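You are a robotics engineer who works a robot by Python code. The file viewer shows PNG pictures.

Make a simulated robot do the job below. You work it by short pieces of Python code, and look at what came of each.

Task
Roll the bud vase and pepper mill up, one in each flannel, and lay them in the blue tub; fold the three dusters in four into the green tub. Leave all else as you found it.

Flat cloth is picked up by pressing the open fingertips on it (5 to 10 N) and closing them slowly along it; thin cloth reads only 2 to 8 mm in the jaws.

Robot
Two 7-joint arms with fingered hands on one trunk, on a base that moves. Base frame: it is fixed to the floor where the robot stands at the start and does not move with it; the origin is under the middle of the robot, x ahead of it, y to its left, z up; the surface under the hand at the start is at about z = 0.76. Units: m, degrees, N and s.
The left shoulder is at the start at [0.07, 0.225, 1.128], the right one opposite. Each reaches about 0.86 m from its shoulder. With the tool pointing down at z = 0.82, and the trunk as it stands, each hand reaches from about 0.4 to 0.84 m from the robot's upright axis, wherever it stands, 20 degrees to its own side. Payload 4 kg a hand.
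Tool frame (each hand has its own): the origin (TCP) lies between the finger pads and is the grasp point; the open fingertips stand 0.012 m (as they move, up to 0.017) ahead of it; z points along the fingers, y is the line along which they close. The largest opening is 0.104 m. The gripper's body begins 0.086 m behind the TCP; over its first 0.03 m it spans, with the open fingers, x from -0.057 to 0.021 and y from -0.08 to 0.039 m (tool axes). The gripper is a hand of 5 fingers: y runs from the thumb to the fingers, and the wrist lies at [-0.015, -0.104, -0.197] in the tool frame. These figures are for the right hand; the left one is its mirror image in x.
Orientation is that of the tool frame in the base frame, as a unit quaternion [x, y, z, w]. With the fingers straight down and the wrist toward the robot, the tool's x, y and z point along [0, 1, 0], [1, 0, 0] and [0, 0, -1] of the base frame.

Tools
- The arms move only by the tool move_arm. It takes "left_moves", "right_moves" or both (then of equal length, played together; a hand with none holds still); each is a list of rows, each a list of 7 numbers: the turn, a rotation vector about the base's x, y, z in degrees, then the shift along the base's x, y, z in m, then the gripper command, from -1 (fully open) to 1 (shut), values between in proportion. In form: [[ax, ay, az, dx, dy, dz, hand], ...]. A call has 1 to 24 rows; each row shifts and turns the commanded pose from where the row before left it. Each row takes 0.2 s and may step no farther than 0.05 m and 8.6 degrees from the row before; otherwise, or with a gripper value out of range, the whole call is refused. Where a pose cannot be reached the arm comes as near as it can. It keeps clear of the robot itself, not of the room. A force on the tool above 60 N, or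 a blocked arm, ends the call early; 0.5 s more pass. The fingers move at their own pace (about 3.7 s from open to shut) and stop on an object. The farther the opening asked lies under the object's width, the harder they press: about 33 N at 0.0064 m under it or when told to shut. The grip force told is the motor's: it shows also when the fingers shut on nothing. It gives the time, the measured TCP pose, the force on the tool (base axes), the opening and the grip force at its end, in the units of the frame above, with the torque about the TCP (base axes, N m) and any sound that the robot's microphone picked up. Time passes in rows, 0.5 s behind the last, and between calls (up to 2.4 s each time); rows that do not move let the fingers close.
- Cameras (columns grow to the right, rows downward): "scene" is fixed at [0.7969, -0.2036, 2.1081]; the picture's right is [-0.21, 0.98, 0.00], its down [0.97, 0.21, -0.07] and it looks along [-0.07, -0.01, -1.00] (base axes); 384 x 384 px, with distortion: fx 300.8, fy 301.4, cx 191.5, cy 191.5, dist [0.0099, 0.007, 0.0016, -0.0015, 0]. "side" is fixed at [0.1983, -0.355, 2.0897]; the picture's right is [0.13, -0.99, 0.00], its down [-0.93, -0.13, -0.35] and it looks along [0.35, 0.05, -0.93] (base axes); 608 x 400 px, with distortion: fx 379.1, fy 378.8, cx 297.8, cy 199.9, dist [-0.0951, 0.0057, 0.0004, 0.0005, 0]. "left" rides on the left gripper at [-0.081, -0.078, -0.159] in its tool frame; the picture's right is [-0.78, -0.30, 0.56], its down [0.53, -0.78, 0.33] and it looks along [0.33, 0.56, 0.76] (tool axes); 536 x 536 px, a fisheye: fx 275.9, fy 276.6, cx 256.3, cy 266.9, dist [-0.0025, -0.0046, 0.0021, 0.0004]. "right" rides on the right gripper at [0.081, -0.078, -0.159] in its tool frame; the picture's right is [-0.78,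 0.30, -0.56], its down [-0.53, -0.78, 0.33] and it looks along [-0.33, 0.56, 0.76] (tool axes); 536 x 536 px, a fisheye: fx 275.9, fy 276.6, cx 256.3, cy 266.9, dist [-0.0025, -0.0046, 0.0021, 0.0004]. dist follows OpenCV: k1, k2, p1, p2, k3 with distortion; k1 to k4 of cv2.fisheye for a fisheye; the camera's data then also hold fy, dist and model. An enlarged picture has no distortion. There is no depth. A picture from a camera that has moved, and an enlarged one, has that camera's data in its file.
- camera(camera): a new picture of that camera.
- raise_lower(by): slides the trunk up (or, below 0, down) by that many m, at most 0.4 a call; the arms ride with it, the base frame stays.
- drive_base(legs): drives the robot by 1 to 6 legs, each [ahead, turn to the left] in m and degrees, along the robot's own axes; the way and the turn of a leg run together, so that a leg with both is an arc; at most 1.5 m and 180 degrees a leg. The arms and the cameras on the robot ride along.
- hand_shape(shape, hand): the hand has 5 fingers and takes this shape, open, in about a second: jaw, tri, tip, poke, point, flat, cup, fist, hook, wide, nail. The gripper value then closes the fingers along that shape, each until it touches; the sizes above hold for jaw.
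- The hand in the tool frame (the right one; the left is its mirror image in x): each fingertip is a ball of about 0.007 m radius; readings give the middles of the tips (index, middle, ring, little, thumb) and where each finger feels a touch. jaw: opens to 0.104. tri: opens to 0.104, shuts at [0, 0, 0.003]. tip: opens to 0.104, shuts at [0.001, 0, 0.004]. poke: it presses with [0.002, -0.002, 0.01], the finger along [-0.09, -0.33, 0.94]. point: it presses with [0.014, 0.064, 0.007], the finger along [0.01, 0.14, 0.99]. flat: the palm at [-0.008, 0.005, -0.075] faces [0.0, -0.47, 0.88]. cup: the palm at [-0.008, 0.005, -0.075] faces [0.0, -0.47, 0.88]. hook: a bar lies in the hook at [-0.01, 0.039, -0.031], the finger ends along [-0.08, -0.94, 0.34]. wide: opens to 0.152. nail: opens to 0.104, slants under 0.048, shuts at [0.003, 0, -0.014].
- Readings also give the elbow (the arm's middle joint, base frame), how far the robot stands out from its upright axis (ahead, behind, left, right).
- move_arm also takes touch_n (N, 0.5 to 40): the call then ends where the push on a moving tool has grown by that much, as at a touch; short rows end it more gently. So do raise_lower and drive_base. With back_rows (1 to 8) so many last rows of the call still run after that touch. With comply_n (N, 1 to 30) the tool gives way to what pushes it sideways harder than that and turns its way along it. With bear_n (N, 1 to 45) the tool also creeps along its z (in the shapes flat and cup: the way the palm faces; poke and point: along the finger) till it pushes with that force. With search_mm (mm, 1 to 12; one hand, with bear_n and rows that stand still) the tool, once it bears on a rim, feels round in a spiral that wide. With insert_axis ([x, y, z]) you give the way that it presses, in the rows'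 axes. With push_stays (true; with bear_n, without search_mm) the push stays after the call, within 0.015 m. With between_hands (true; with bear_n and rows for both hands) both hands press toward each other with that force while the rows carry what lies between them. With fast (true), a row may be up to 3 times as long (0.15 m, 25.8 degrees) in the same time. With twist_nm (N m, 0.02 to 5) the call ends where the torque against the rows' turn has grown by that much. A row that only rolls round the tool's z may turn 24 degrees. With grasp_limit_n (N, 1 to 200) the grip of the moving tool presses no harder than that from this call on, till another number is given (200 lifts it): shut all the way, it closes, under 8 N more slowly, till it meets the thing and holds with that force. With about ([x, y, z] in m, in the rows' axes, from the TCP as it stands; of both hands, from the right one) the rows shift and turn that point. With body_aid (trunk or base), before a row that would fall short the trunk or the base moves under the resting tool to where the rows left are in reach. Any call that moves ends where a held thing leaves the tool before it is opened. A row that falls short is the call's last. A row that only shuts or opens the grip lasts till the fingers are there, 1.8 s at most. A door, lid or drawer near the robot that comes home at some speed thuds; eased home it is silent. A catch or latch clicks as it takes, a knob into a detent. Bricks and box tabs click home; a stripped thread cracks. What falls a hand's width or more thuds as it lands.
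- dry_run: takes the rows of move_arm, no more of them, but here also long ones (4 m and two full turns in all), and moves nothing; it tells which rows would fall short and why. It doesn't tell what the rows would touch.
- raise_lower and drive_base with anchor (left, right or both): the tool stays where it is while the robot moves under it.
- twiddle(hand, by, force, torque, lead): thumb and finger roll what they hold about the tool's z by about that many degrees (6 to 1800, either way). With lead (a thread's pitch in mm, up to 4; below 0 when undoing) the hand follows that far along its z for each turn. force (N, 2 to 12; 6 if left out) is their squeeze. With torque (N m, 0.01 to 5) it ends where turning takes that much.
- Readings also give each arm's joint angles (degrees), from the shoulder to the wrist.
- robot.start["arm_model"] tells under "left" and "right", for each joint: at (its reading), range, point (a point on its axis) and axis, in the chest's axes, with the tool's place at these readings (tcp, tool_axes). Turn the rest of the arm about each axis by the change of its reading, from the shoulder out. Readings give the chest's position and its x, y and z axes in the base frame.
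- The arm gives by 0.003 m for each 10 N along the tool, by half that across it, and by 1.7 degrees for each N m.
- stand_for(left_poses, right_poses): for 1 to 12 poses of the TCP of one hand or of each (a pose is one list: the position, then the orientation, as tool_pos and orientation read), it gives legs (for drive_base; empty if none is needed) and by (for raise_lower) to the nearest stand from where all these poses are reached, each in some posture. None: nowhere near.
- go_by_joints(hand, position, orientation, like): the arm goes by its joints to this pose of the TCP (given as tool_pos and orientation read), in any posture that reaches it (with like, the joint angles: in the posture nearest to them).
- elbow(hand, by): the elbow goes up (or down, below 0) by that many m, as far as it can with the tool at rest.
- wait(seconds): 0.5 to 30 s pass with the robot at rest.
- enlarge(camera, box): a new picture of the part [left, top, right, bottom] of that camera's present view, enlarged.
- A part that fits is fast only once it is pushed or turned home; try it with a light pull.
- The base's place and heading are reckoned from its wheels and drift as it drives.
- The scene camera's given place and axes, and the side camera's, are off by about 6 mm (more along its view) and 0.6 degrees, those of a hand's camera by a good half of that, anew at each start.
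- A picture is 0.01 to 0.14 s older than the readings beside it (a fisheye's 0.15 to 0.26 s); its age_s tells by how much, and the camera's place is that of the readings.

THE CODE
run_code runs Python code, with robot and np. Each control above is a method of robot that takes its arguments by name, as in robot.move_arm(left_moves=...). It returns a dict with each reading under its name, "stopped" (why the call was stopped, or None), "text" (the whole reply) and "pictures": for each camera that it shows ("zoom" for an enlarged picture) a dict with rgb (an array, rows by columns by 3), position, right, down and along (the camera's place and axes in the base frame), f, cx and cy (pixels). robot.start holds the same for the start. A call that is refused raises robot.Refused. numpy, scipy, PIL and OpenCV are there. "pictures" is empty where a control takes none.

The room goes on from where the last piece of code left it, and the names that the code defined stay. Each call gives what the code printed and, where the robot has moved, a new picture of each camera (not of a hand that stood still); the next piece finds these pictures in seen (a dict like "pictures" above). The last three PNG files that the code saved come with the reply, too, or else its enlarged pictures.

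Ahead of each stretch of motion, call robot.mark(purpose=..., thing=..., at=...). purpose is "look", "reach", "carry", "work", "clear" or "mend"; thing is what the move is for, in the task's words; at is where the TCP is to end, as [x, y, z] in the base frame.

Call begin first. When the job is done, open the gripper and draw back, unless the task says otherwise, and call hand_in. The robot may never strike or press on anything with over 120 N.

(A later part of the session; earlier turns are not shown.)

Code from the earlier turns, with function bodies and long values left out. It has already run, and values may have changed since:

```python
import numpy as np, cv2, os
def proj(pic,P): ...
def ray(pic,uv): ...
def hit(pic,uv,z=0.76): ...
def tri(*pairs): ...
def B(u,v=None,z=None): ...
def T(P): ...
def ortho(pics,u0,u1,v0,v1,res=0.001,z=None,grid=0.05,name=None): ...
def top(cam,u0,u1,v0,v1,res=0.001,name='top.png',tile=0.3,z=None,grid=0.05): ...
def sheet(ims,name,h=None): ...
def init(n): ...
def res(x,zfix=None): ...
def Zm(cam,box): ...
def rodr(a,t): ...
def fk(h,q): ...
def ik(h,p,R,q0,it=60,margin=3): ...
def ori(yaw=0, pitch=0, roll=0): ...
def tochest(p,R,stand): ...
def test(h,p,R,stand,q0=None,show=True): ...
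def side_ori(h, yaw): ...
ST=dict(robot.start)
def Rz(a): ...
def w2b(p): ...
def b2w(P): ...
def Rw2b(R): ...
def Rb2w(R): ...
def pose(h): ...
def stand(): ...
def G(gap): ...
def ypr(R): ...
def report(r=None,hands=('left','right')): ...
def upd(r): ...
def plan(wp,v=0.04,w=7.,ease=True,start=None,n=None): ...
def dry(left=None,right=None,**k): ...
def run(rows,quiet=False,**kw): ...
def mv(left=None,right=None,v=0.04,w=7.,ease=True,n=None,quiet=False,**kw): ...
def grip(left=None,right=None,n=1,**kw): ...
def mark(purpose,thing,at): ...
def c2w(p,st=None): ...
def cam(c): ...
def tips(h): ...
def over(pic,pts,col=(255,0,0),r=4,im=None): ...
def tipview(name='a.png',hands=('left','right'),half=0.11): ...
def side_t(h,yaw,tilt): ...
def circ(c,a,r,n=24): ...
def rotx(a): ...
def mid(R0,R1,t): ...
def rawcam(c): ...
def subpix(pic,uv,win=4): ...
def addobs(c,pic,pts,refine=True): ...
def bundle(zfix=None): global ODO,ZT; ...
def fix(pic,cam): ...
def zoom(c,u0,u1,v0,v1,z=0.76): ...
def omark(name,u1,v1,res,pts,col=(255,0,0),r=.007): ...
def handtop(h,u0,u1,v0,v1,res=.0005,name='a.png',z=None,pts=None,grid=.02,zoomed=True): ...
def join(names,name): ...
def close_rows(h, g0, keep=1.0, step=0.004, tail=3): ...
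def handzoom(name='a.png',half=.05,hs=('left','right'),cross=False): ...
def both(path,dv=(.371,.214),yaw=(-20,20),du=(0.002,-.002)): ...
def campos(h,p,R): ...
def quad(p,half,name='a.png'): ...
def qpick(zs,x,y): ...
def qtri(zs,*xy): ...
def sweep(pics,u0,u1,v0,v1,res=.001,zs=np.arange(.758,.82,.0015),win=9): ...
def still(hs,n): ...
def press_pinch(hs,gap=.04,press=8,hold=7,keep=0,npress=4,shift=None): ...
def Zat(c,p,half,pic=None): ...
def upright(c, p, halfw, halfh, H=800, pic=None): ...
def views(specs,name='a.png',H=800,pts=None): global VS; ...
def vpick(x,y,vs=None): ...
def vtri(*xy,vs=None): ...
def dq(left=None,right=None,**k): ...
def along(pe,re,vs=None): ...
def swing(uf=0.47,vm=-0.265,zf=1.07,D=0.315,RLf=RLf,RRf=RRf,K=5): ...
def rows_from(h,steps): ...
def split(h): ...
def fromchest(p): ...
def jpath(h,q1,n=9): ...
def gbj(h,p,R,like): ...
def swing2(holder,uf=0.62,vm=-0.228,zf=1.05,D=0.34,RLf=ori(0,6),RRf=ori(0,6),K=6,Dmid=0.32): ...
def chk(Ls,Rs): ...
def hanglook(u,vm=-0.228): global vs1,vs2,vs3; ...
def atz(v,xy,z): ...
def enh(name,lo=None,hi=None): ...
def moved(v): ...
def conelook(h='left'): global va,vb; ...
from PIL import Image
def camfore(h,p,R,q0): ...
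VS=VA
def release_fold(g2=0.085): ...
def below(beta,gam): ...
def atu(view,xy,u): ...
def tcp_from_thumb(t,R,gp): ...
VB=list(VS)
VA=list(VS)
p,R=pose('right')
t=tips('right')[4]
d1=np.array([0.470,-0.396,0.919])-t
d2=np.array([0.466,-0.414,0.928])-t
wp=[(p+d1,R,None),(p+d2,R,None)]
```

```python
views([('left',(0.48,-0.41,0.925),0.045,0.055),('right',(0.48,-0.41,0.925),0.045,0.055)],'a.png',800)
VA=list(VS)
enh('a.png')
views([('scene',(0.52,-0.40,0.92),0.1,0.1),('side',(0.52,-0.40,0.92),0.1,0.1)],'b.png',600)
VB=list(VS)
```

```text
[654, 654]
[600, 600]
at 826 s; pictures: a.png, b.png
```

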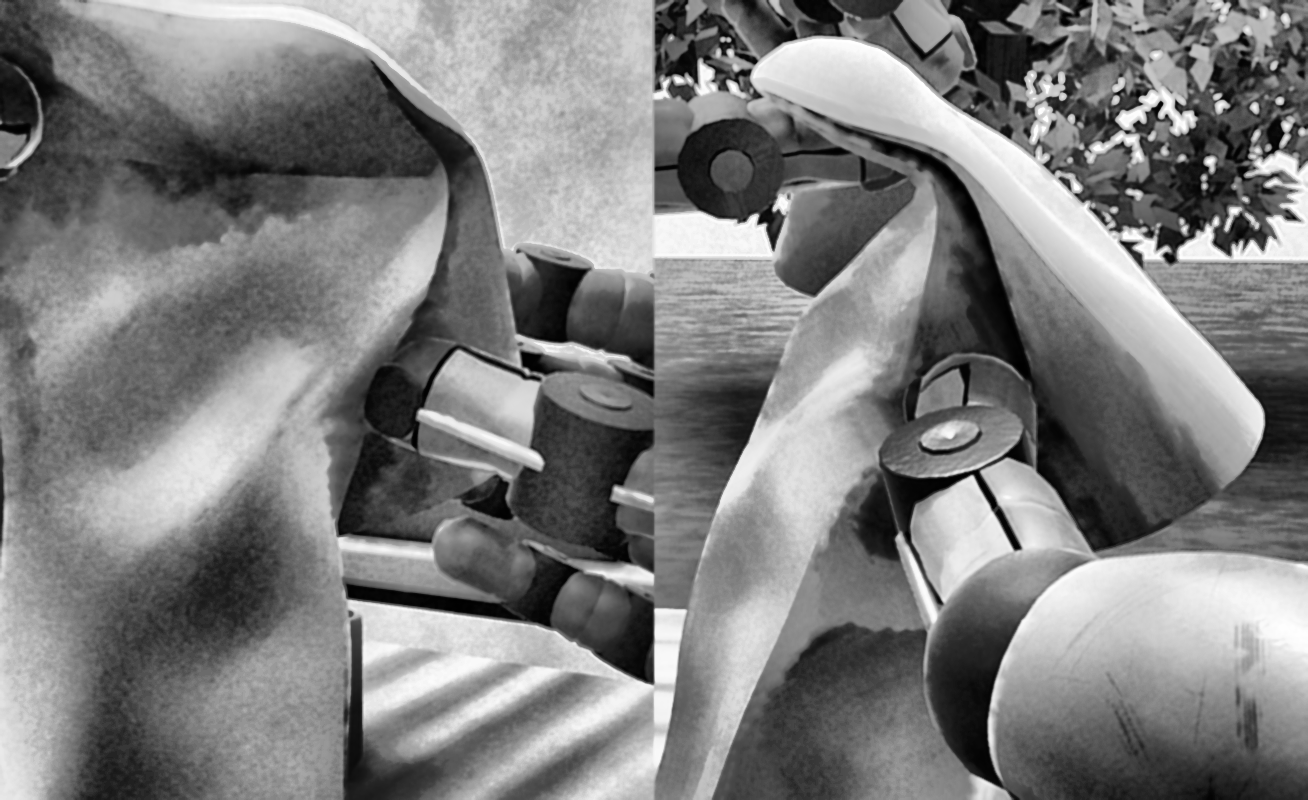

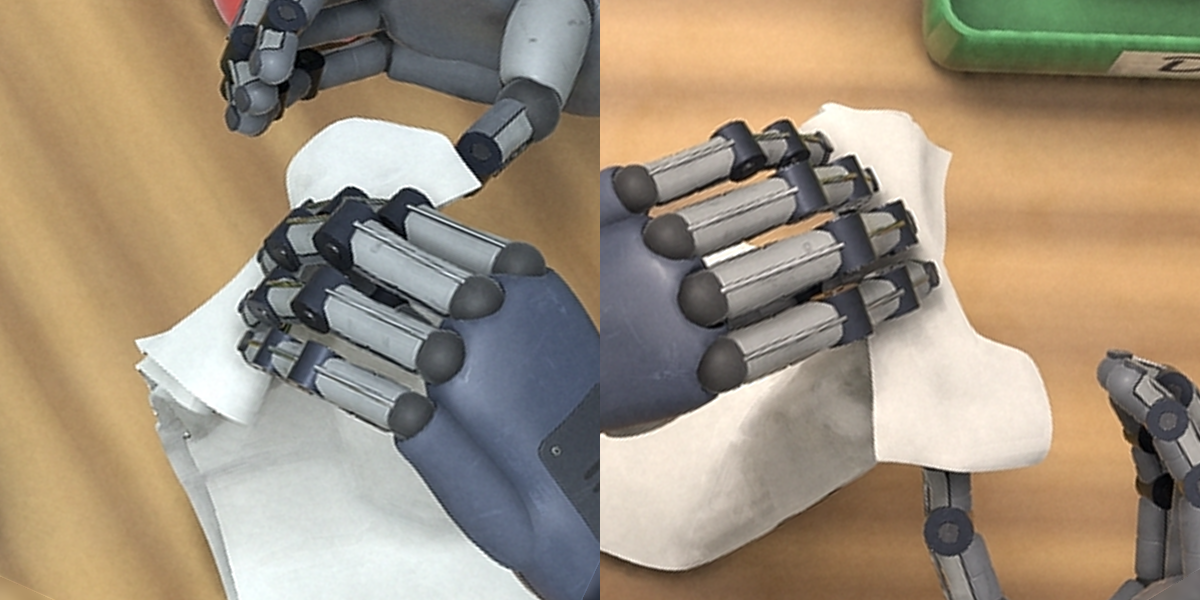

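```python
p,R=pose('right'); t=tips('right')[4]
d1=np.array([0.485,-0.419,0.935])-t; d2=np.array([0.511,-0.417,0.941])-t
wp=[(p+d1,R,None),(p+d2,R,None)]
if dq(right=wp):
    mark('reach','white duster',p+d2)
    mv(right=wp,v=0.012)
    print(tips('right')[4])
    views([('left',(0.51,-0.41,0.93),0.08,0.08),('right',(0.51,-0.41,0.93),0.08,0.08)],'a.png',600)
    views([('scene',(0.52,-0.40,0.92),0.1,0.1),('side',(0.52,-0.40,0.92),0.1,0.1)],'b.png',600)
```

```text
2 rows: every row is in reach
right p [ 0.5219 -0.4478  0.9449] ypr [-66.1   8.  108. ] F [-1.9  2.5 -1.1] gap 0.0486 gf 0.0 q [ 27.  36. -83.  98. 104.  92.  26.] elb [ 0.22 -0.7   0.98]
  > right joints allow a turn about the tool's z of: [230.0, -210.0]
[ 0.5112 -0.4166  0.9412]
[600, 600]
[600, 600]
at 828 s; pictures: scene, right, side, a.png, b.png
```

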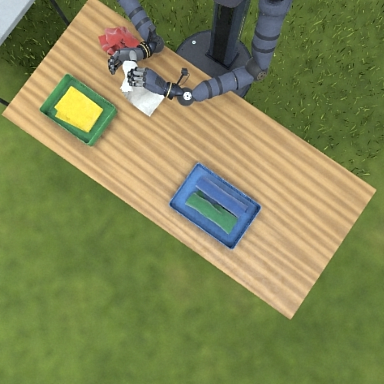

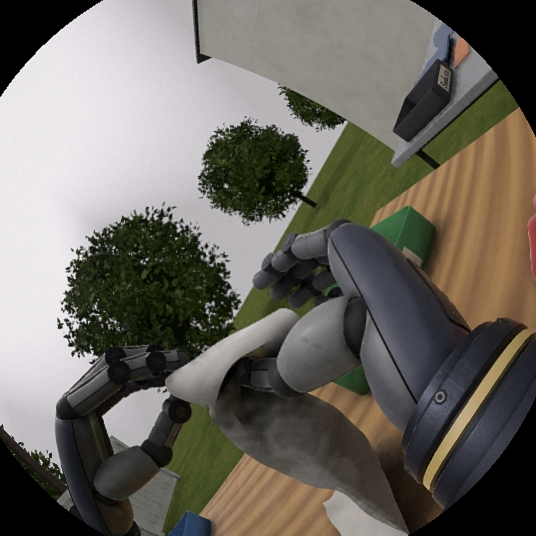

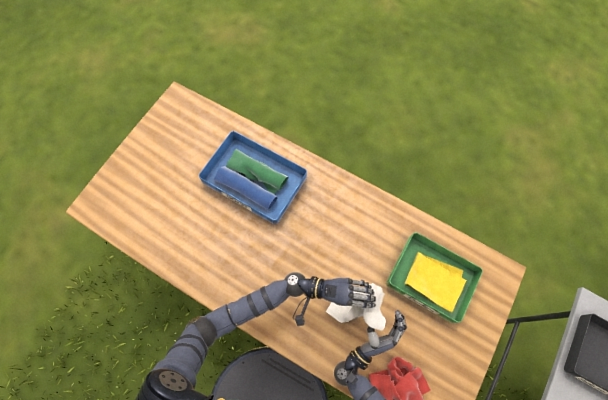

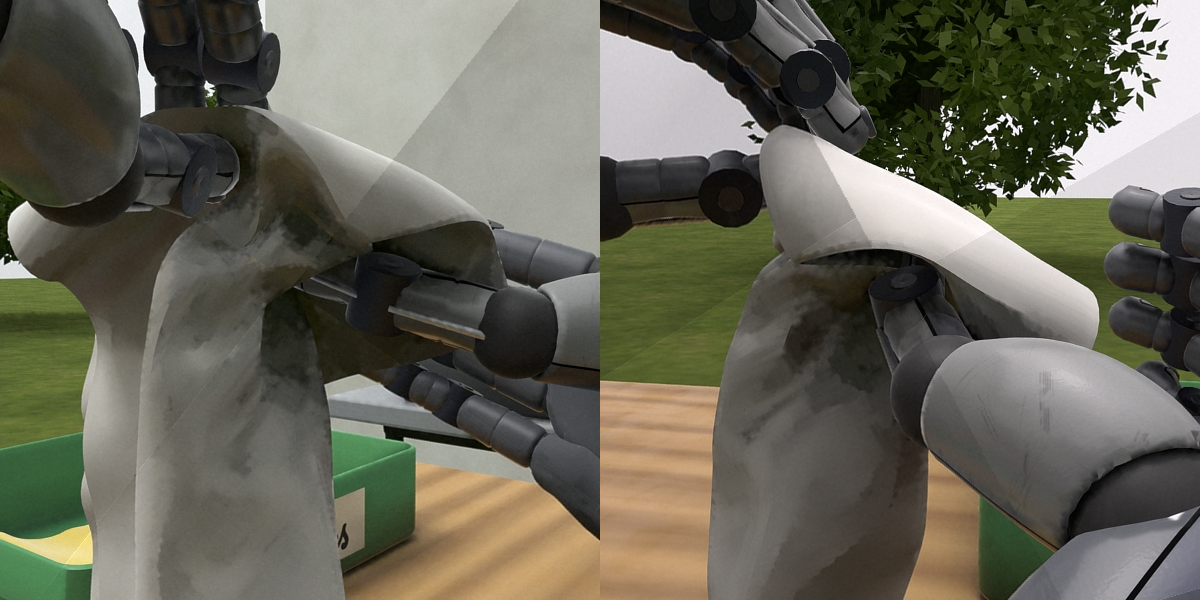

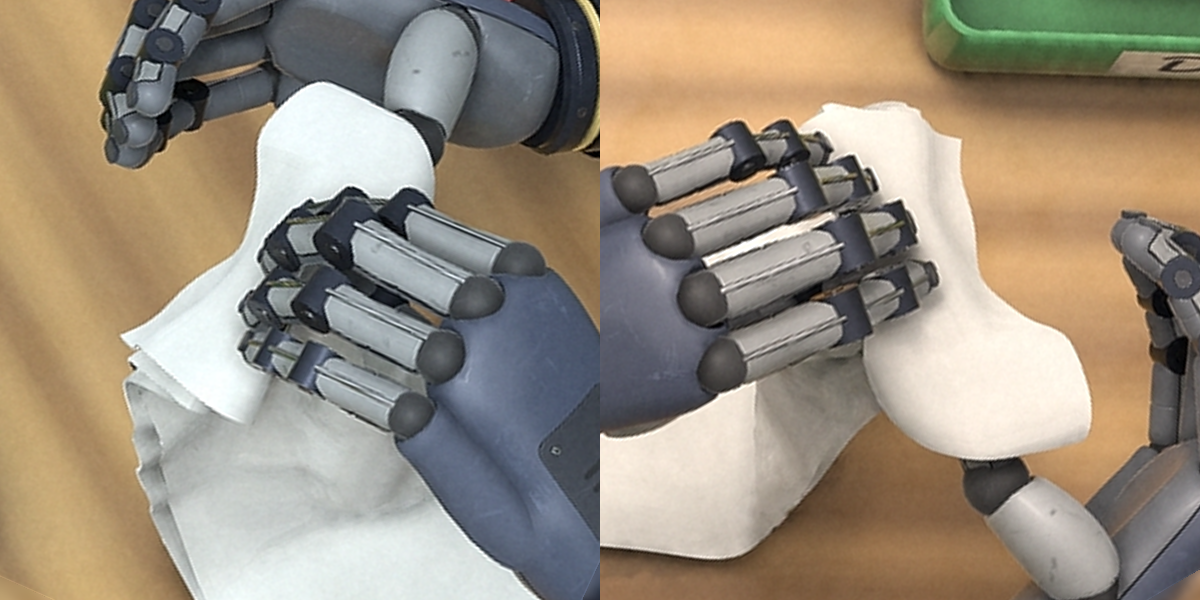

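```python
t=tips('right')[4]
views([('left',t+[0,0,-0.01],0.04,0.045),('right',t+[0,0,-0.01],0.04,0.045)],'a.png',750,pts=[t])
VA=list(VS)
Image.open('a.png').save('b.png')
enh('a.png')
```

```text
[666, 666]
at 828 s; pictures: b.png, a.png
```

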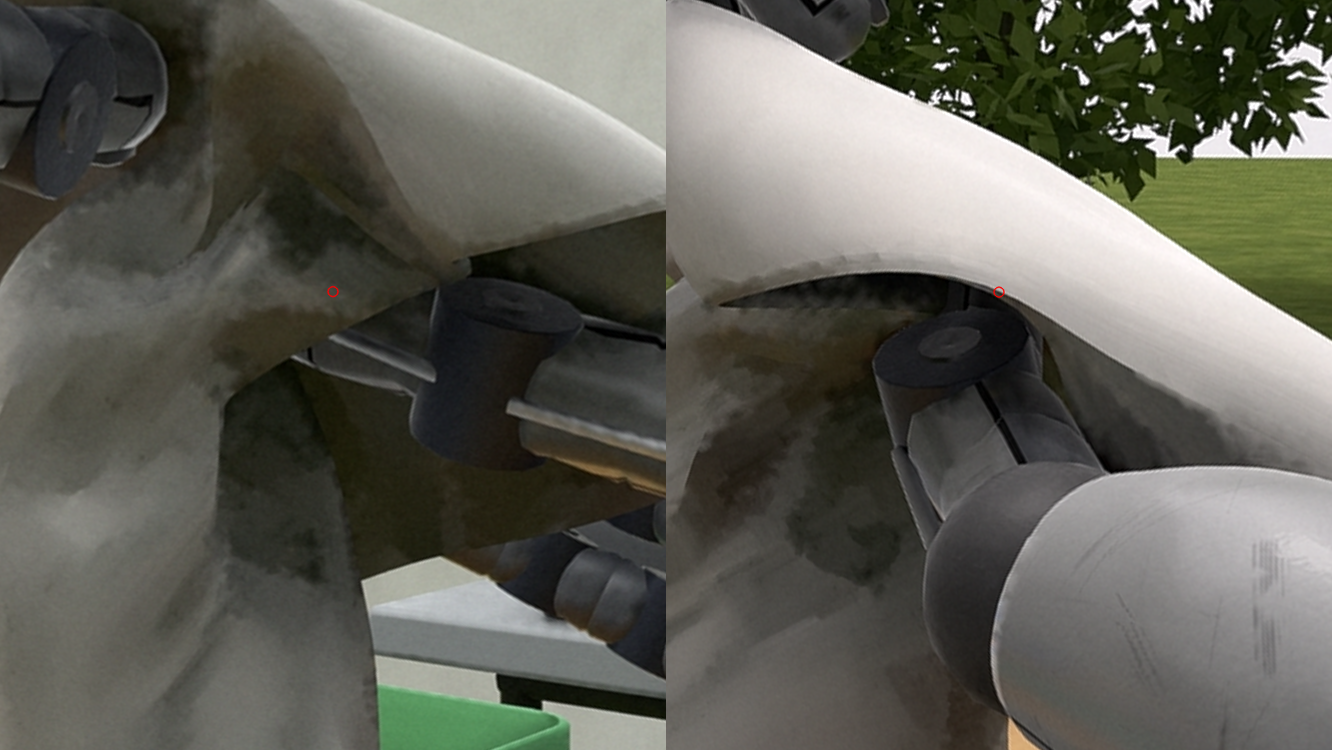

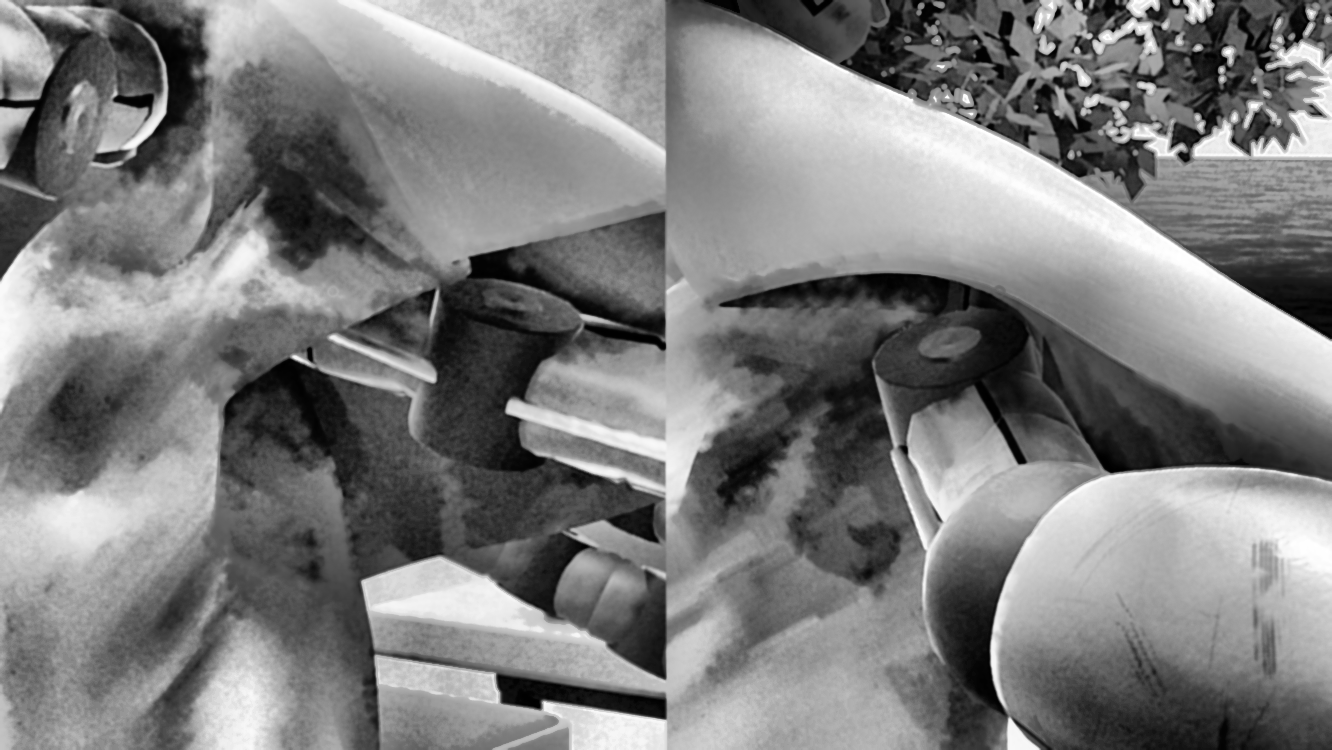

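```python
p,R=pose('right'); t=tips('right')[4]
tf=np.array([0.510,-0.4275,0.9435])
wp=[]
gs=[0.042,0.035,0.028,0.021,0.014,0.008]
for i,g in enumerate(gs):
    f=min(1,(i+1)/4)
    wp.append((tcp_from_thumb(t+(tf-t)*f,R,g),R,G(g) if g>0.012 else 1.))
print([w[0].round(4) for w in wp])
rows=plan({'right':wp},ease=False,n=len(wp))
rows['right']=np.vstack([rows['right']]+[np.r_[0,0,0,0,0,0,1.]]*2)
print(rows['right'].round(4))
```

```text
[array([ 0.5197, -0.4464,  0.9448]), array([ 0.518 , -0.446 ,  0.9449]), array([ 0.5163, -0.4455,  0.945 ]), array([ 0.5147, -0.4451,  0.9451]), array([ 0.5133, -0.4419,  0.9446]), array([ 0.5121, -0.4392,  0.9442])]
[[ 0.      0.      0.     -0.0014  0.0022 -0.0001  0.1923]
 [ 0.      0.      0.     -0.0014  0.0011  0.0001  0.3269]
 [ 0.      0.      0.     -0.0014  0.0011  0.0001  0.4615]
 [ 0.      0.      0.     -0.0014  0.0011  0.0001  0.5962]
 [ 0.      0.      0.     -0.0001  0.0035 -0.0005  0.7308]
 [ 0.      0.      0.     -0.      0.003  -0.0004  1.    ]
 [ 0.      0.      0.      0.      0.      0.      1.    ]
 [ 0.      0.      0.      0.      0.      0.      1.    ]]
at 828 s; pictures: none, as the robot has not moved
```

```python
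rows['right'][6,3:6]=[-0.0001,0.002,-0.0003]
mark('reach','white duster',wp[-1][0])
run(rows,grasp_limit_n=12)
t=tips('right')[4]; print(tips('right'))
views([('left',t+[0,0,-0.01],0.055,0.06),('right',t+[0,0,-0.01],0.055,0.06)],'a.png',700)
views([('scene',(0.52,-0.40,0.92),0.1,0.1),('side',(0.52,-0.40,0.92),0.1,0.1)],'b.png',600)
```

```text
right p [ 0.5106 -0.4375  0.9437] ypr [-66.1   8.  108. ] F [-1.   2.2  0.4] gap 0.0000 gf 1.6 q [ 27.  34. -85.  99. 103.  94.  24.] elb [ 0.22 -0.7   0.98]
  > right joints allow a turn about the tool's z of: [240.0, -210.0]
[[ 0.5142 -0.4386  0.9524]
 [ 0.5208 -0.4389  0.9353]
 [ 0.5211 -0.4376  0.9187]
 [ 0.516  -0.4453  0.8999]
 [ 0.5102 -0.4252  0.9433]]
[641, 641]
[600, 600]
at 832 s; pictures: scene, right, side, a.png, b.png
```

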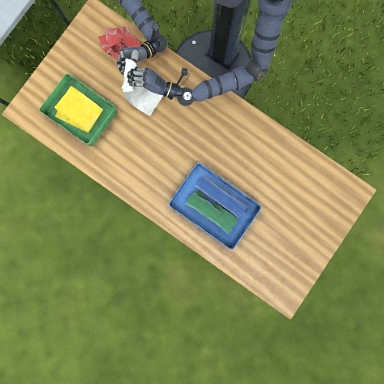

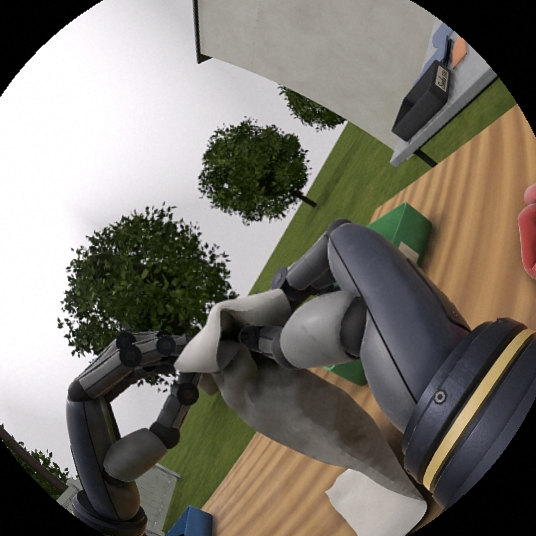

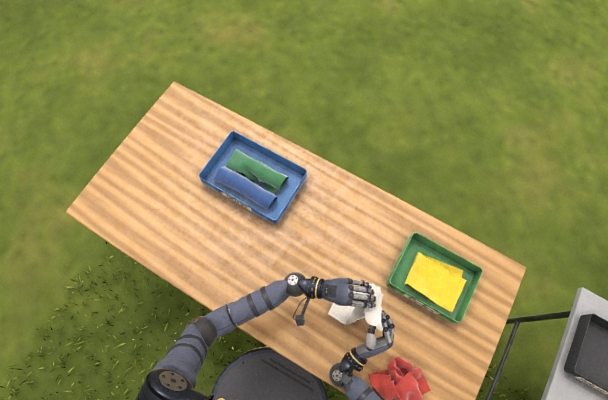

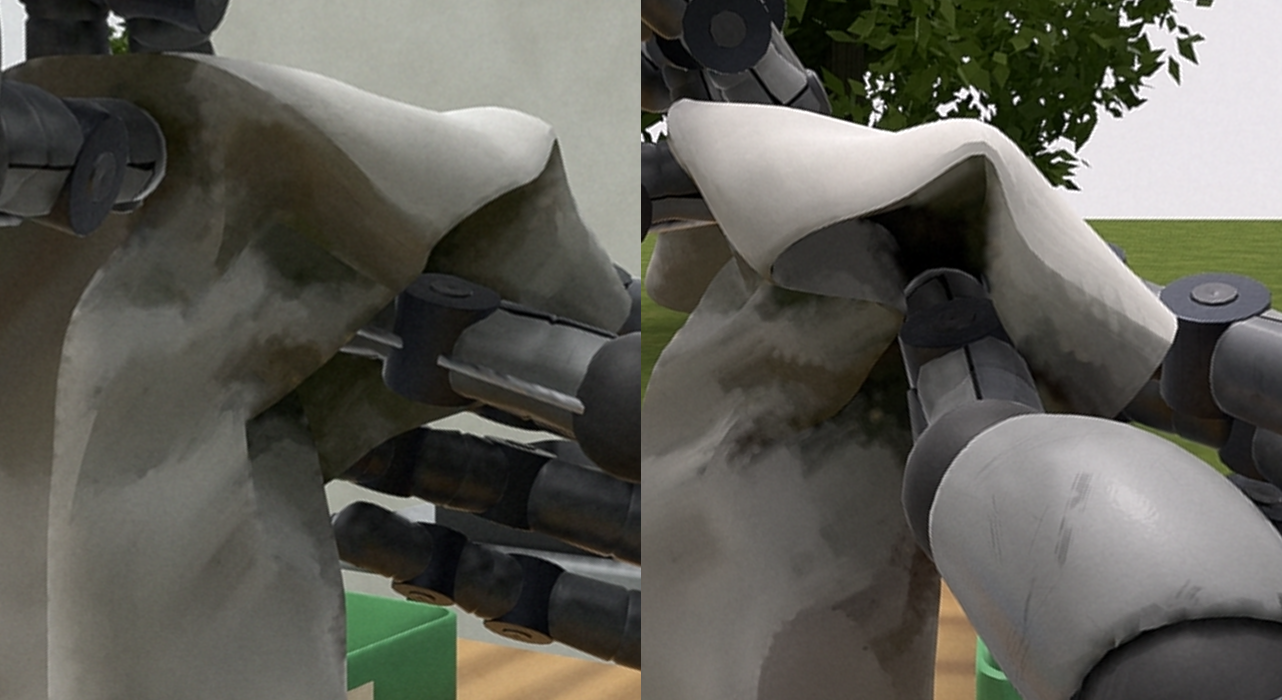

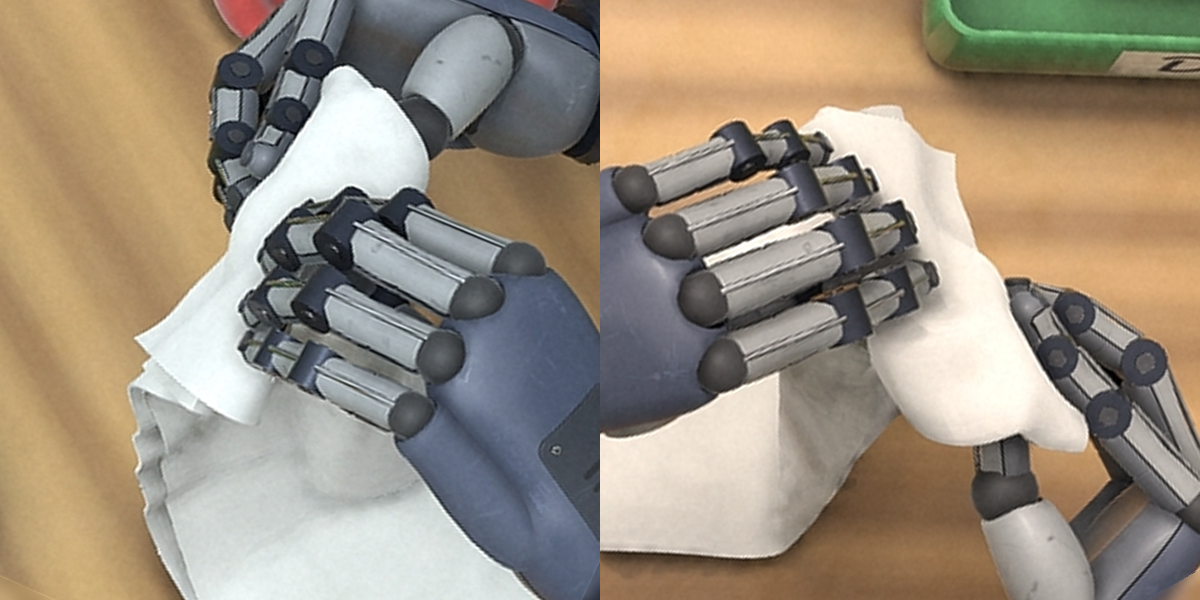

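```python
print({k:v for k,v in ST.items() if k.startswith('right') })
print({k:v for k,v in ST.items() if k.startswith('left') and ('touch' in k or 'open' in k or 'grip' in k)})
```

```text
{'right_tool_pos': [0.2924, -0.6007, 0.9437], 'right_orientation': [0.586, 0.061, 0.807, 0.035], 'right_force': [-0.1, 2.4, 0.4], 'right_ft_torque': [-0.07, -0.1, 0.01], 'right_finger_gap': 0.0, 'right_gripper_force': 1.6, 'right_shape': 'jaw', 'right_fingertips': [[0.007, 0.0036, 0.0052], [-0.0113, 0.0042, 0.0055], [-0.0271, 0.0008, 0.0012], [-0.043, 0.0031, -0.0121], [-0.0003, -0.0114, 0.0047]], 'right_joint angles': [27.2, 34.4, -84.8, 98.7, 103.3, 94.0, 24.2], 'right_elbow': [-0.077, -0.728, 0.977], "right joints allow a turn about the tool's z of": [240.0, -210.0], 'right_mean force': [-2.64, 0.49, 0.48], 'right_touch': [[0.0102, 0.0124, 0.0117], None, None, None, None], 'right hand out of reach, approached as far as the arm can': 'row 22 (row 22: joint 4 at its end (1 is at the shoulder); short by 0.012 m and 0.0 degrees)'}
{'left_gripper_force': 11.6, 'left_touch': [[-0.0089, 0.0145, 0.0122], None, None, None, None]}
at 832 s; pictures: none, as the robot has not moved
```

```python
r=robot.wait(seconds=0.5); upd(r); print(r['text'])
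```

```text
time_s: 832.5
left_tool_pos: [0.3229, -0.5571, 0.9679]
left_orientation: [0.822, -0.048, 0.045, 0.566]
left_force: [-4.8, 1.0, -2.2]
left_mean force: [-4.76, 0.97, -2.23]
left_ft_torque: [-0.15, 0.23, 1.29]
left_finger_gap: 0.0059
left_gripper_force: 11.2
left_shape: jaw
left_fingertips: [[-0.0072, 0.0129, 0.0037], [0.0109, 0.0118, 0.0038], [0.0272, 0.0048, -0.0005], [0.0423, 0.0077, -0.0116], [-0.0012, -0.0024, 0.0011]]
left_joint angles: [20.3, 14.4, -37.0, 87.6, 132.1, -38.1, -109.2]
left_elbow: [0.168, -0.082, 0.931]
right_tool_pos: [0.2925, -0.6008, 0.9436]
right_orientation: [0.586, 0.061, 0.807, 0.035]
right_force: [-0.2, 2.3, 0.4]
right_mean force: [-0.16, 2.29, 0.38]
right_ft_torque: [-0.07, -0.11, 0.02]
right_finger_gap: 0.0
right_gripper_force: 12.3
right_shape: jaw
right_fingertips: [[0.0061, 0.0019, 0.0035], [-0.0117, 0.0016, 0.0053], [-0.0268, -0.0004, 0.001], [-0.0425, 0.0021, -0.0119], [-0.0015, -0.0114, 0.0047]]
right_joint angles: [27.2, 34.5, -84.8, 98.7, 103.3, 94.0, 24.3]
right_elbow: [-0.077, -0.728, 0.977]
trunk travel left (down, up): [-0.723, 0.217]
robot x, y, heading: [-0.1209, -0.2866, -21.1]
stands out: [0.56, 0.27, 0.37, 0.46]
chest position: [-0.1219, -0.2868, 1.2281]
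chest axes: [[0.9324, -0.3614, -0.0002], [0.3614, 0.9324, 0.0001], [0.0001, -0.0001, 1.0]]
at 833 s; pictures: scene, side
```

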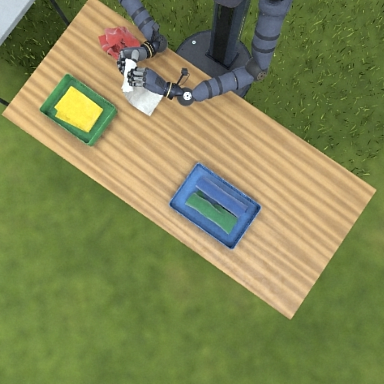

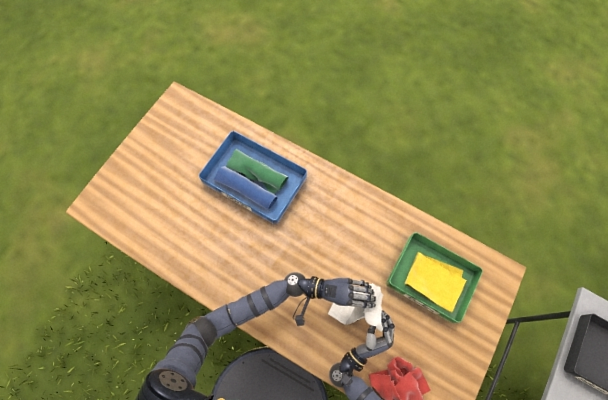

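```python
t=tips('right')[4]
views([('left',t+[0,0,-0.005],0.04,0.045),('right',t+[0,0,-0.005],0.04,0.045)],'a.png',600,pts=[t])
q=np.array(ST['right_joint angles']); p,R=pose('right')
W=[((0.53,-0.44,1.02),mid(R,ori(15,80,0),0.3)),((0.55,-0.44,1.10),mid(R,ori(15,80,0),0.65)),((0.57,-0.44,1.17),ori(15,80,0)),((0.62,-0.44,1.235),mid(ori(15,80,0),ori(90,0,-62),0.4)),((0.68,-0.445,1.25),mid(ori(15,80,0),ori(90,0,-62),0.75)),((0.735,-0.45,1.23),ori(90,0,-62)),((0.735,-0.55,1.10),ori(90,5,-62)),((0.735,-0.70,0.955),ori(90,10,-62)),((0.735,-0.58,0.875),ori(90,-10,-62)),((0.735,-0.515,0.815),ori(90,-20,-62))]
for pp,RR in W:
    c=camfore('right',pp,RR,q); q=c[1]; print(pp,c)
dq(right=[(a,b,None) for a,b in W])
```

```text
[533, 533]
(0.53, -0.44, 1.02) (0.106, array([ 11.,  36., -55., 111.,  90.,  69.,  -8.]), 0.0)
(0.55, -0.44, 1.1) (0.106, array([ 12.,  40., -43., 122.,  97.,  51., -44.]), 0.0)
(0.57, -0.44, 1.17) (0.106, array([ 29.,  50., -47., 129., 122.,  46., -83.]), 0.0)
(0.62, -0.44, 1.235) (0.106, array([ 104.,   63., -107.,  122.,  149.,   32.,  -89.]), 0.0)
(0.68, -0.445, 1.25) (0.106, array([ 135.,   47., -137.,  103.,  131.,    8.,  -69.]), 0.0)
(0.735, -0.45, 1.23) (0.105, array([ 96.,  45., -81.,  86.,  89., -36., -68.]), 0.0)
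(0.735, -0.55, 1.1) (0.105, array([ 62.,  53., -53.,  84.,  99., -34., -97.]), 0.0)
(0.735, -0.7, 0.955) (0.102, array([  39.,   35.,   -0.,   52.,   97.,  -64., -140.]), 0.0)
(0.735, -0.58, 0.875) (0.106, array([  33.,   33.,  -23.,   69.,   79.,  -41., -127.]), 0.0)
(0.735, -0.515, 0.815) (0.106, array([  39.,   31.,  -48.,   66.,   64.,  -26., -109.]), 0.0)
42 rows: every row is in reach
at 833 s; pictures: scene, side, a.png
```

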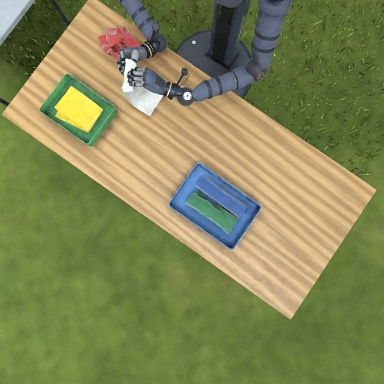

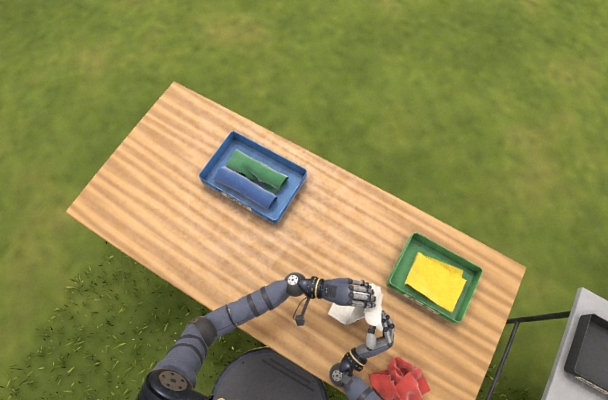

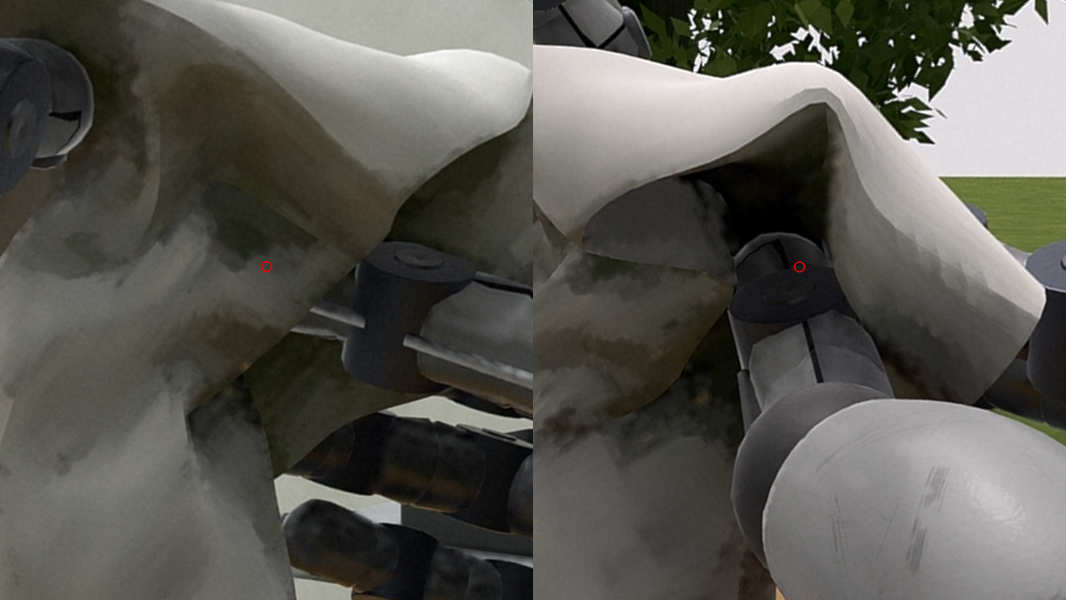

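```python
pl,Rl=pose('left'); p,R=pose('right')
mark('clear','white duster',pl-0.05*Rl[:,2])
rows=plan({'left':[(pl-0.004*Rl[:,2],Rl,G(0.032)),(pl-0.05*Rl[:,2]+[0,0,-0.004],Rl,G(0.036))]},ease=False,n=6)
r_=rows['left']; r_[:,6]=G(0.036)
tot=r_[:,3:6].sum(0); f=np.array([0.0,0.03,0.07,0.2,0.3,0.4]); r_[:,3:6]=np.outer(f,tot)
run({'left':r_},quiet=True)
Rm=ori(15,80,0)
Rw=[((0.53,-0.44,1.02),mid(R,Rm,0.35),None),((0.54,-0.44,1.10),mid(R,Rm,0.7),None),((0.555,-0.44,1.17),Rm,None),((0.58,-0.44,1.215),mid(Rm,ori(90,0,-62),0.3),None)]
Lw=[((0.485,-0.27,1.00),Rl,None),((0.475,-0.20,1.02),Rl,None),((0.47,-0.16,1.03),Rl,None),((0.47,-0.14,1.03),Rl,None)]
if dq(left=Lw,right=Rw):
    mark('carry','white duster',Rw[-1][0])
    mv(left=Lw,right=Rw,v=0.035,w=7.5)
```

```text
18 rows: every row is in reach
left p [ 0.471  -0.1407  1.0303] ypr [-87.2  67.9  20. ] F [-3.9  1.4 -1.3] gap 0.0350 gf 0.0 q [  4.  39.  -8. 102. 143. -58. -97.] elb [0.1  0.12 0.97]
right p [ 0.58   -0.439   1.2148] ypr [ 72.   59.6 -53.4] F [ 0.5  1.6 -0.6] gap 0.0000 gf 12.6 q [ 77.  66. -84. 130. 145.  39. -92.] elb [ 0.24 -0.82  1.2 ]
  > left joints allow a turn about the tool's z of: [130.0, -90.0]
  > right joints allow a turn about the tool's z of: [140.0, -280.0]
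at 840 s; pictures: scene, right, left, side
```

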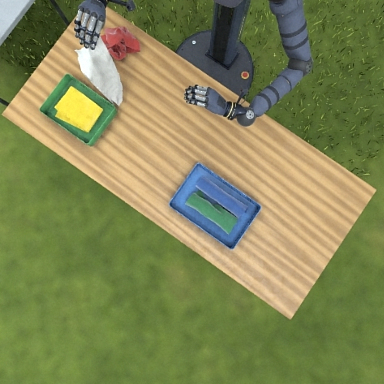

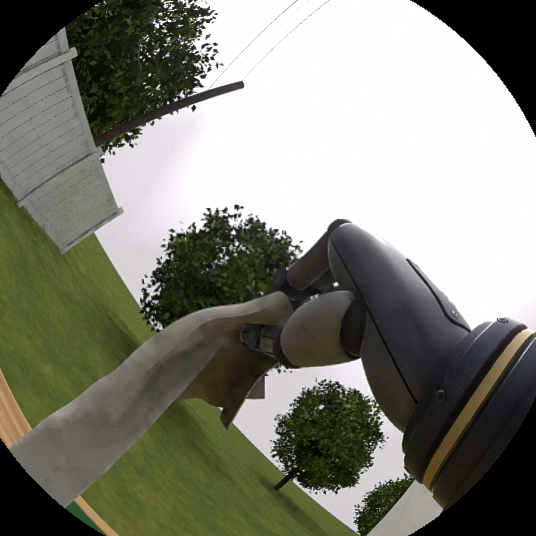

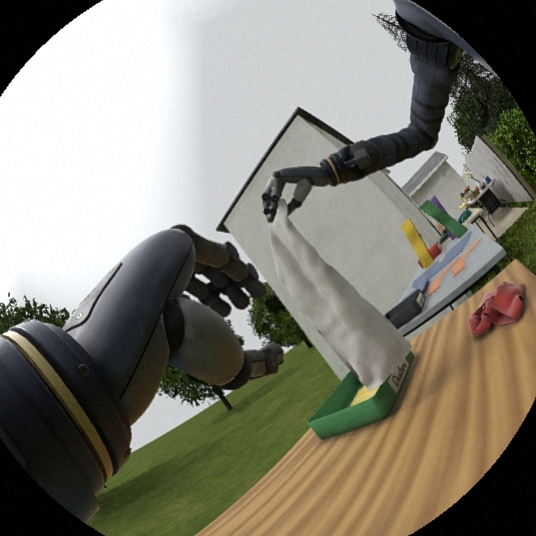

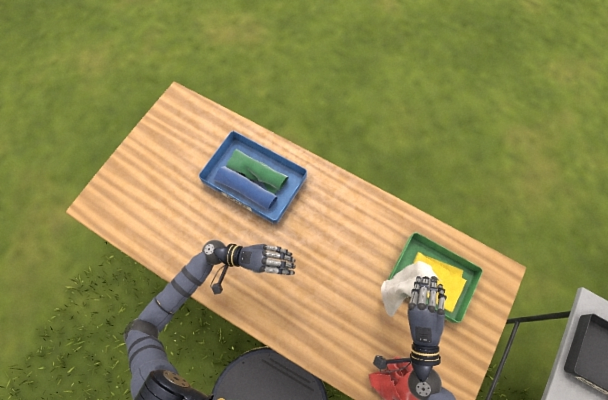

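```python
p,R=pose('right')
views([('left',p+[0,0,-0.18],0.13,0.24),('right',p+[0,0,-0.12],0.12,0.2),('side',p+[0,0,-0.18],0.15,0.2)],'a.png',800)
```

```text
[433, 480, 599]
at 841 s; pictures: a.png
```

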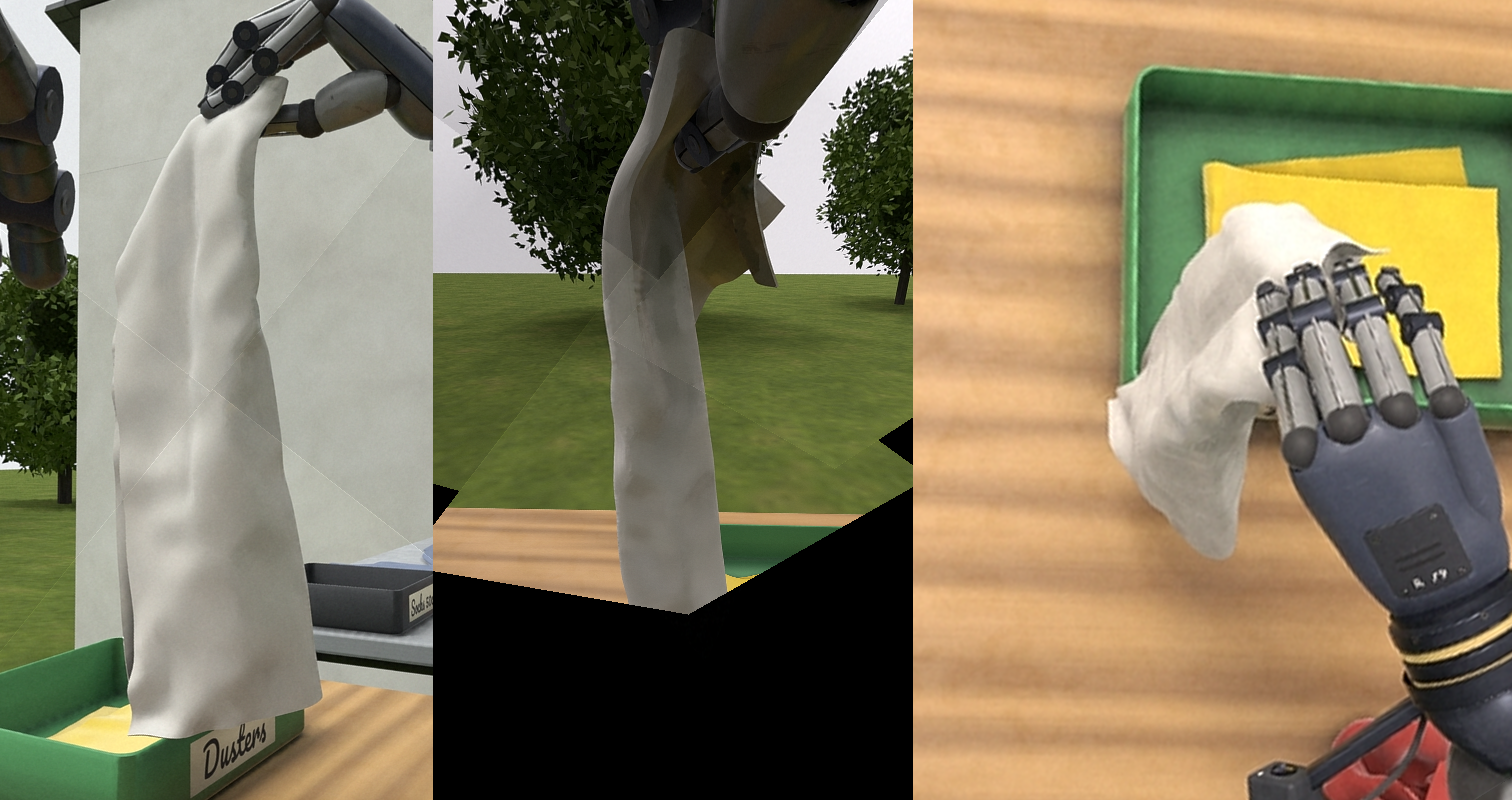

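```python
views([('left',p+[0,0,-0.35],0.11,0.09),('scene',p+[0,0,-0.3],0.13,0.13),('side',p+[0,0,-0.3],0.13,0.13)],'a.png',520)
VA=list(VS)
views([('left',p+[0,0,-0.05],0.11,0.09),('scene',p+[0,0,-0.05],0.1,0.1),('right',p+[0,0,-0.03],0.08,0.08)],'b.png',520)
VB=list(VS)
```

```text
[635, 520, 520]
[635, 520, 520]
at 841 s; pictures: a.png, b.png
```

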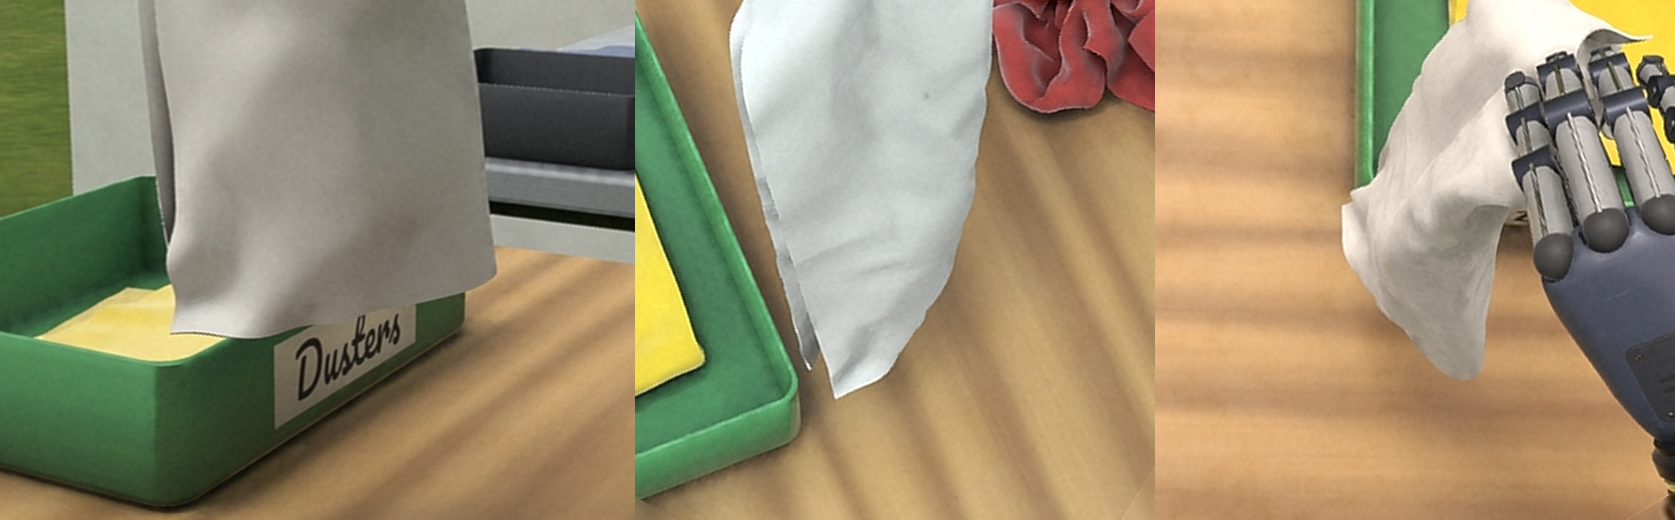

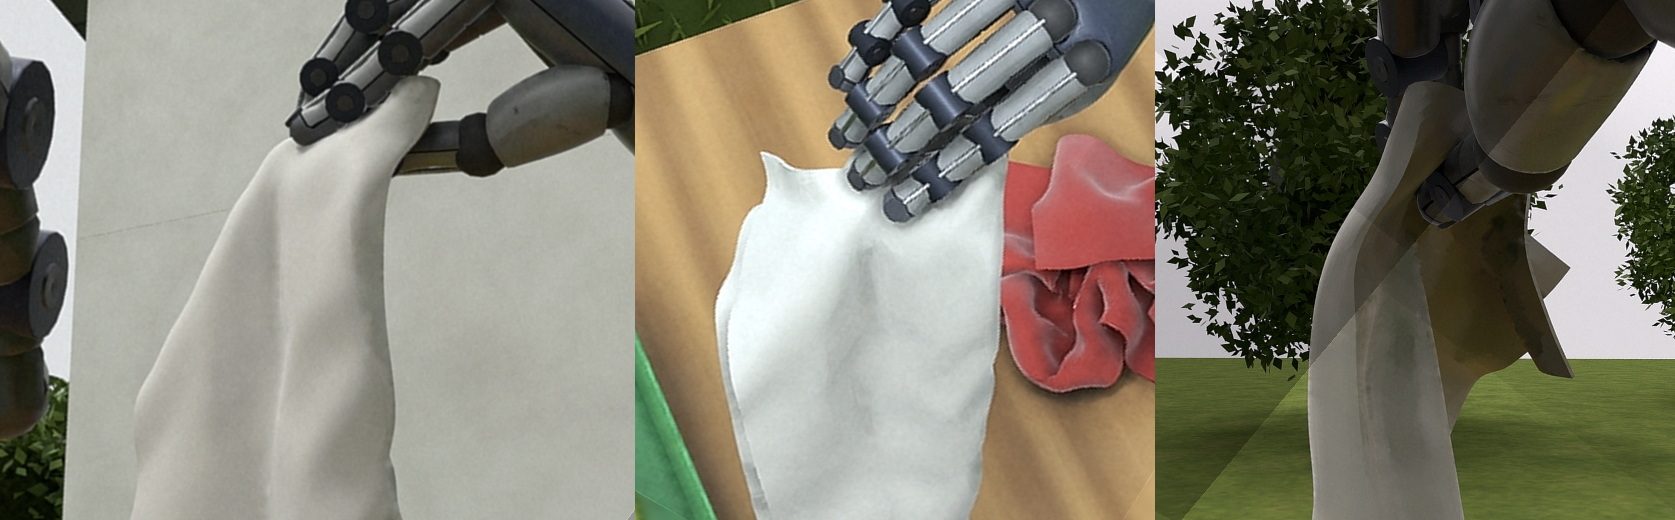

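```python
print('far top-layer corner'); vtri((172,333),(836,398),vs=VA[:2])
print('bulge'); vtri((260,338),(885,378),vs=VA[:2])
print('near corner'); vtri((494,277),(1470-520,380),vs=[VA[0],VA[2]])
print('2nd layer far corner'); vtri((808-635,370),(1352-635,192),vs=VA[1:])
print('held far corner'); vtri((763-635,152),(1570-635,268),vs=VB[1:]); vtri((763-635,152),(1573-635,377),vs=VB[1:])
print('held near corner'); vtri((435,82),(1455-520,85),vs=[VB[0],VB[2]])
print(tips('right'))
```

```text
far top-layer corner
[ 0.6239 -0.4126  0.8382] [0.0005 0.0005]
bulge
[ 0.5934 -0.4155  0.839 ] [0.0041 0.0041]
near corner
[ 0.5299 -0.4776  0.8561] [0.0002 0.0002]
2nd layer far corner
[ 0.6314 -0.4193  0.8579] [0.0055 0.0055]
held far corner
[ 0.6124 -0.4929  1.1853] [0.0009 0.0009]
[ 0.6085 -0.501   1.1532] [0.01 0.01]
held near corner
[ 0.539  -0.45    1.2249] [0.0018 0.0018]
[[ 0.5814 -0.4321  1.2129]
 [ 0.5893 -0.4468  1.2193]
 [ 0.5903 -0.4615  1.2251]
 [ 0.5844 -0.4767  1.2375]
 [ 0.5827 -0.4435  1.205 ]]
at 841 s; pictures: none, as the robot has not moved
```

```python
p,R=pose('right'); q=np.array(ST['right_joint angles'])
R1=ori(48,15,-62)
W=[((0.65,-0.46,1.245),mid(R,R1,0.5),None),((0.733,-0.485,1.225),R1,None)]
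W2=[((0.733,-0.49,1.15),R1,None),((0.733,-0.55,1.10),ori(60,10,-62),None),((0.733,-0.62,1.06),ori(75,8,-62),None),((0.733,-0.70,0.955),ori(90,5,-62),None),((0.735,-0.58,0.875),ori(90,-10,-62),None),((0.72,-0.505,0.815),ori(90,-20,-62),None)]
for pp,RR,_ in W+W2:
    c=camfore('right',pp,RR,q); q=c[1]; print(pp,c)
if dq(right=W+W2):
    mark('carry','white duster',W[-1][0])
    mv(right=W,v=0.025,w=6)
```

```text
(0.65, -0.46, 1.245) (0.106, array([ 145.,   39., -144.,  121.,  161.,   47.,  -85.]), 0.161)
(0.733, -0.485, 1.225) (0.106, array([ 131.,   32., -133.,  110.,  161.,   56., -127.]), 0.387)
(0.733, -0.49, 1.15) (0.106, array([  76.,   41.,  -72.,  106.,  161.,   65., -168.]), 0.264)
(0.733, -0.55, 1.1) (0.106, array([ 125.,   39., -144.,  100.,  161.,   33., -108.]), 0.144)
(0.733, -0.62, 1.06) (0.106, array([ 78.,  63., -87.,  88.,  89.,  -9., -71.]), 0.0)
(0.733, -0.7, 0.955) (0.103, array([  38.,   38.,   -7.,   56.,   98.,  -60., -139.]), 0.0)
(0.735, -0.58, 0.875) (0.106, array([  34.,   34.,  -26.,   69.,   80.,  -39., -127.]), 0.0)
(0.72, -0.505, 0.815) (0.106, array([  37.,   32.,  -48.,   71.,   58.,  -26., -102.]), 0.0)
25 rows: right hand would fall short: row 2, 3, 4, 5, 6 (row 2: joint 3, 5 at its end (1 is at the shoulder); short by 0.007 m and 3.0 degrees; another posture of the arm reaches the last pose; with body_aid the robot looks for a place from which the rows are
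at 841 s; pictures: scene, side
```

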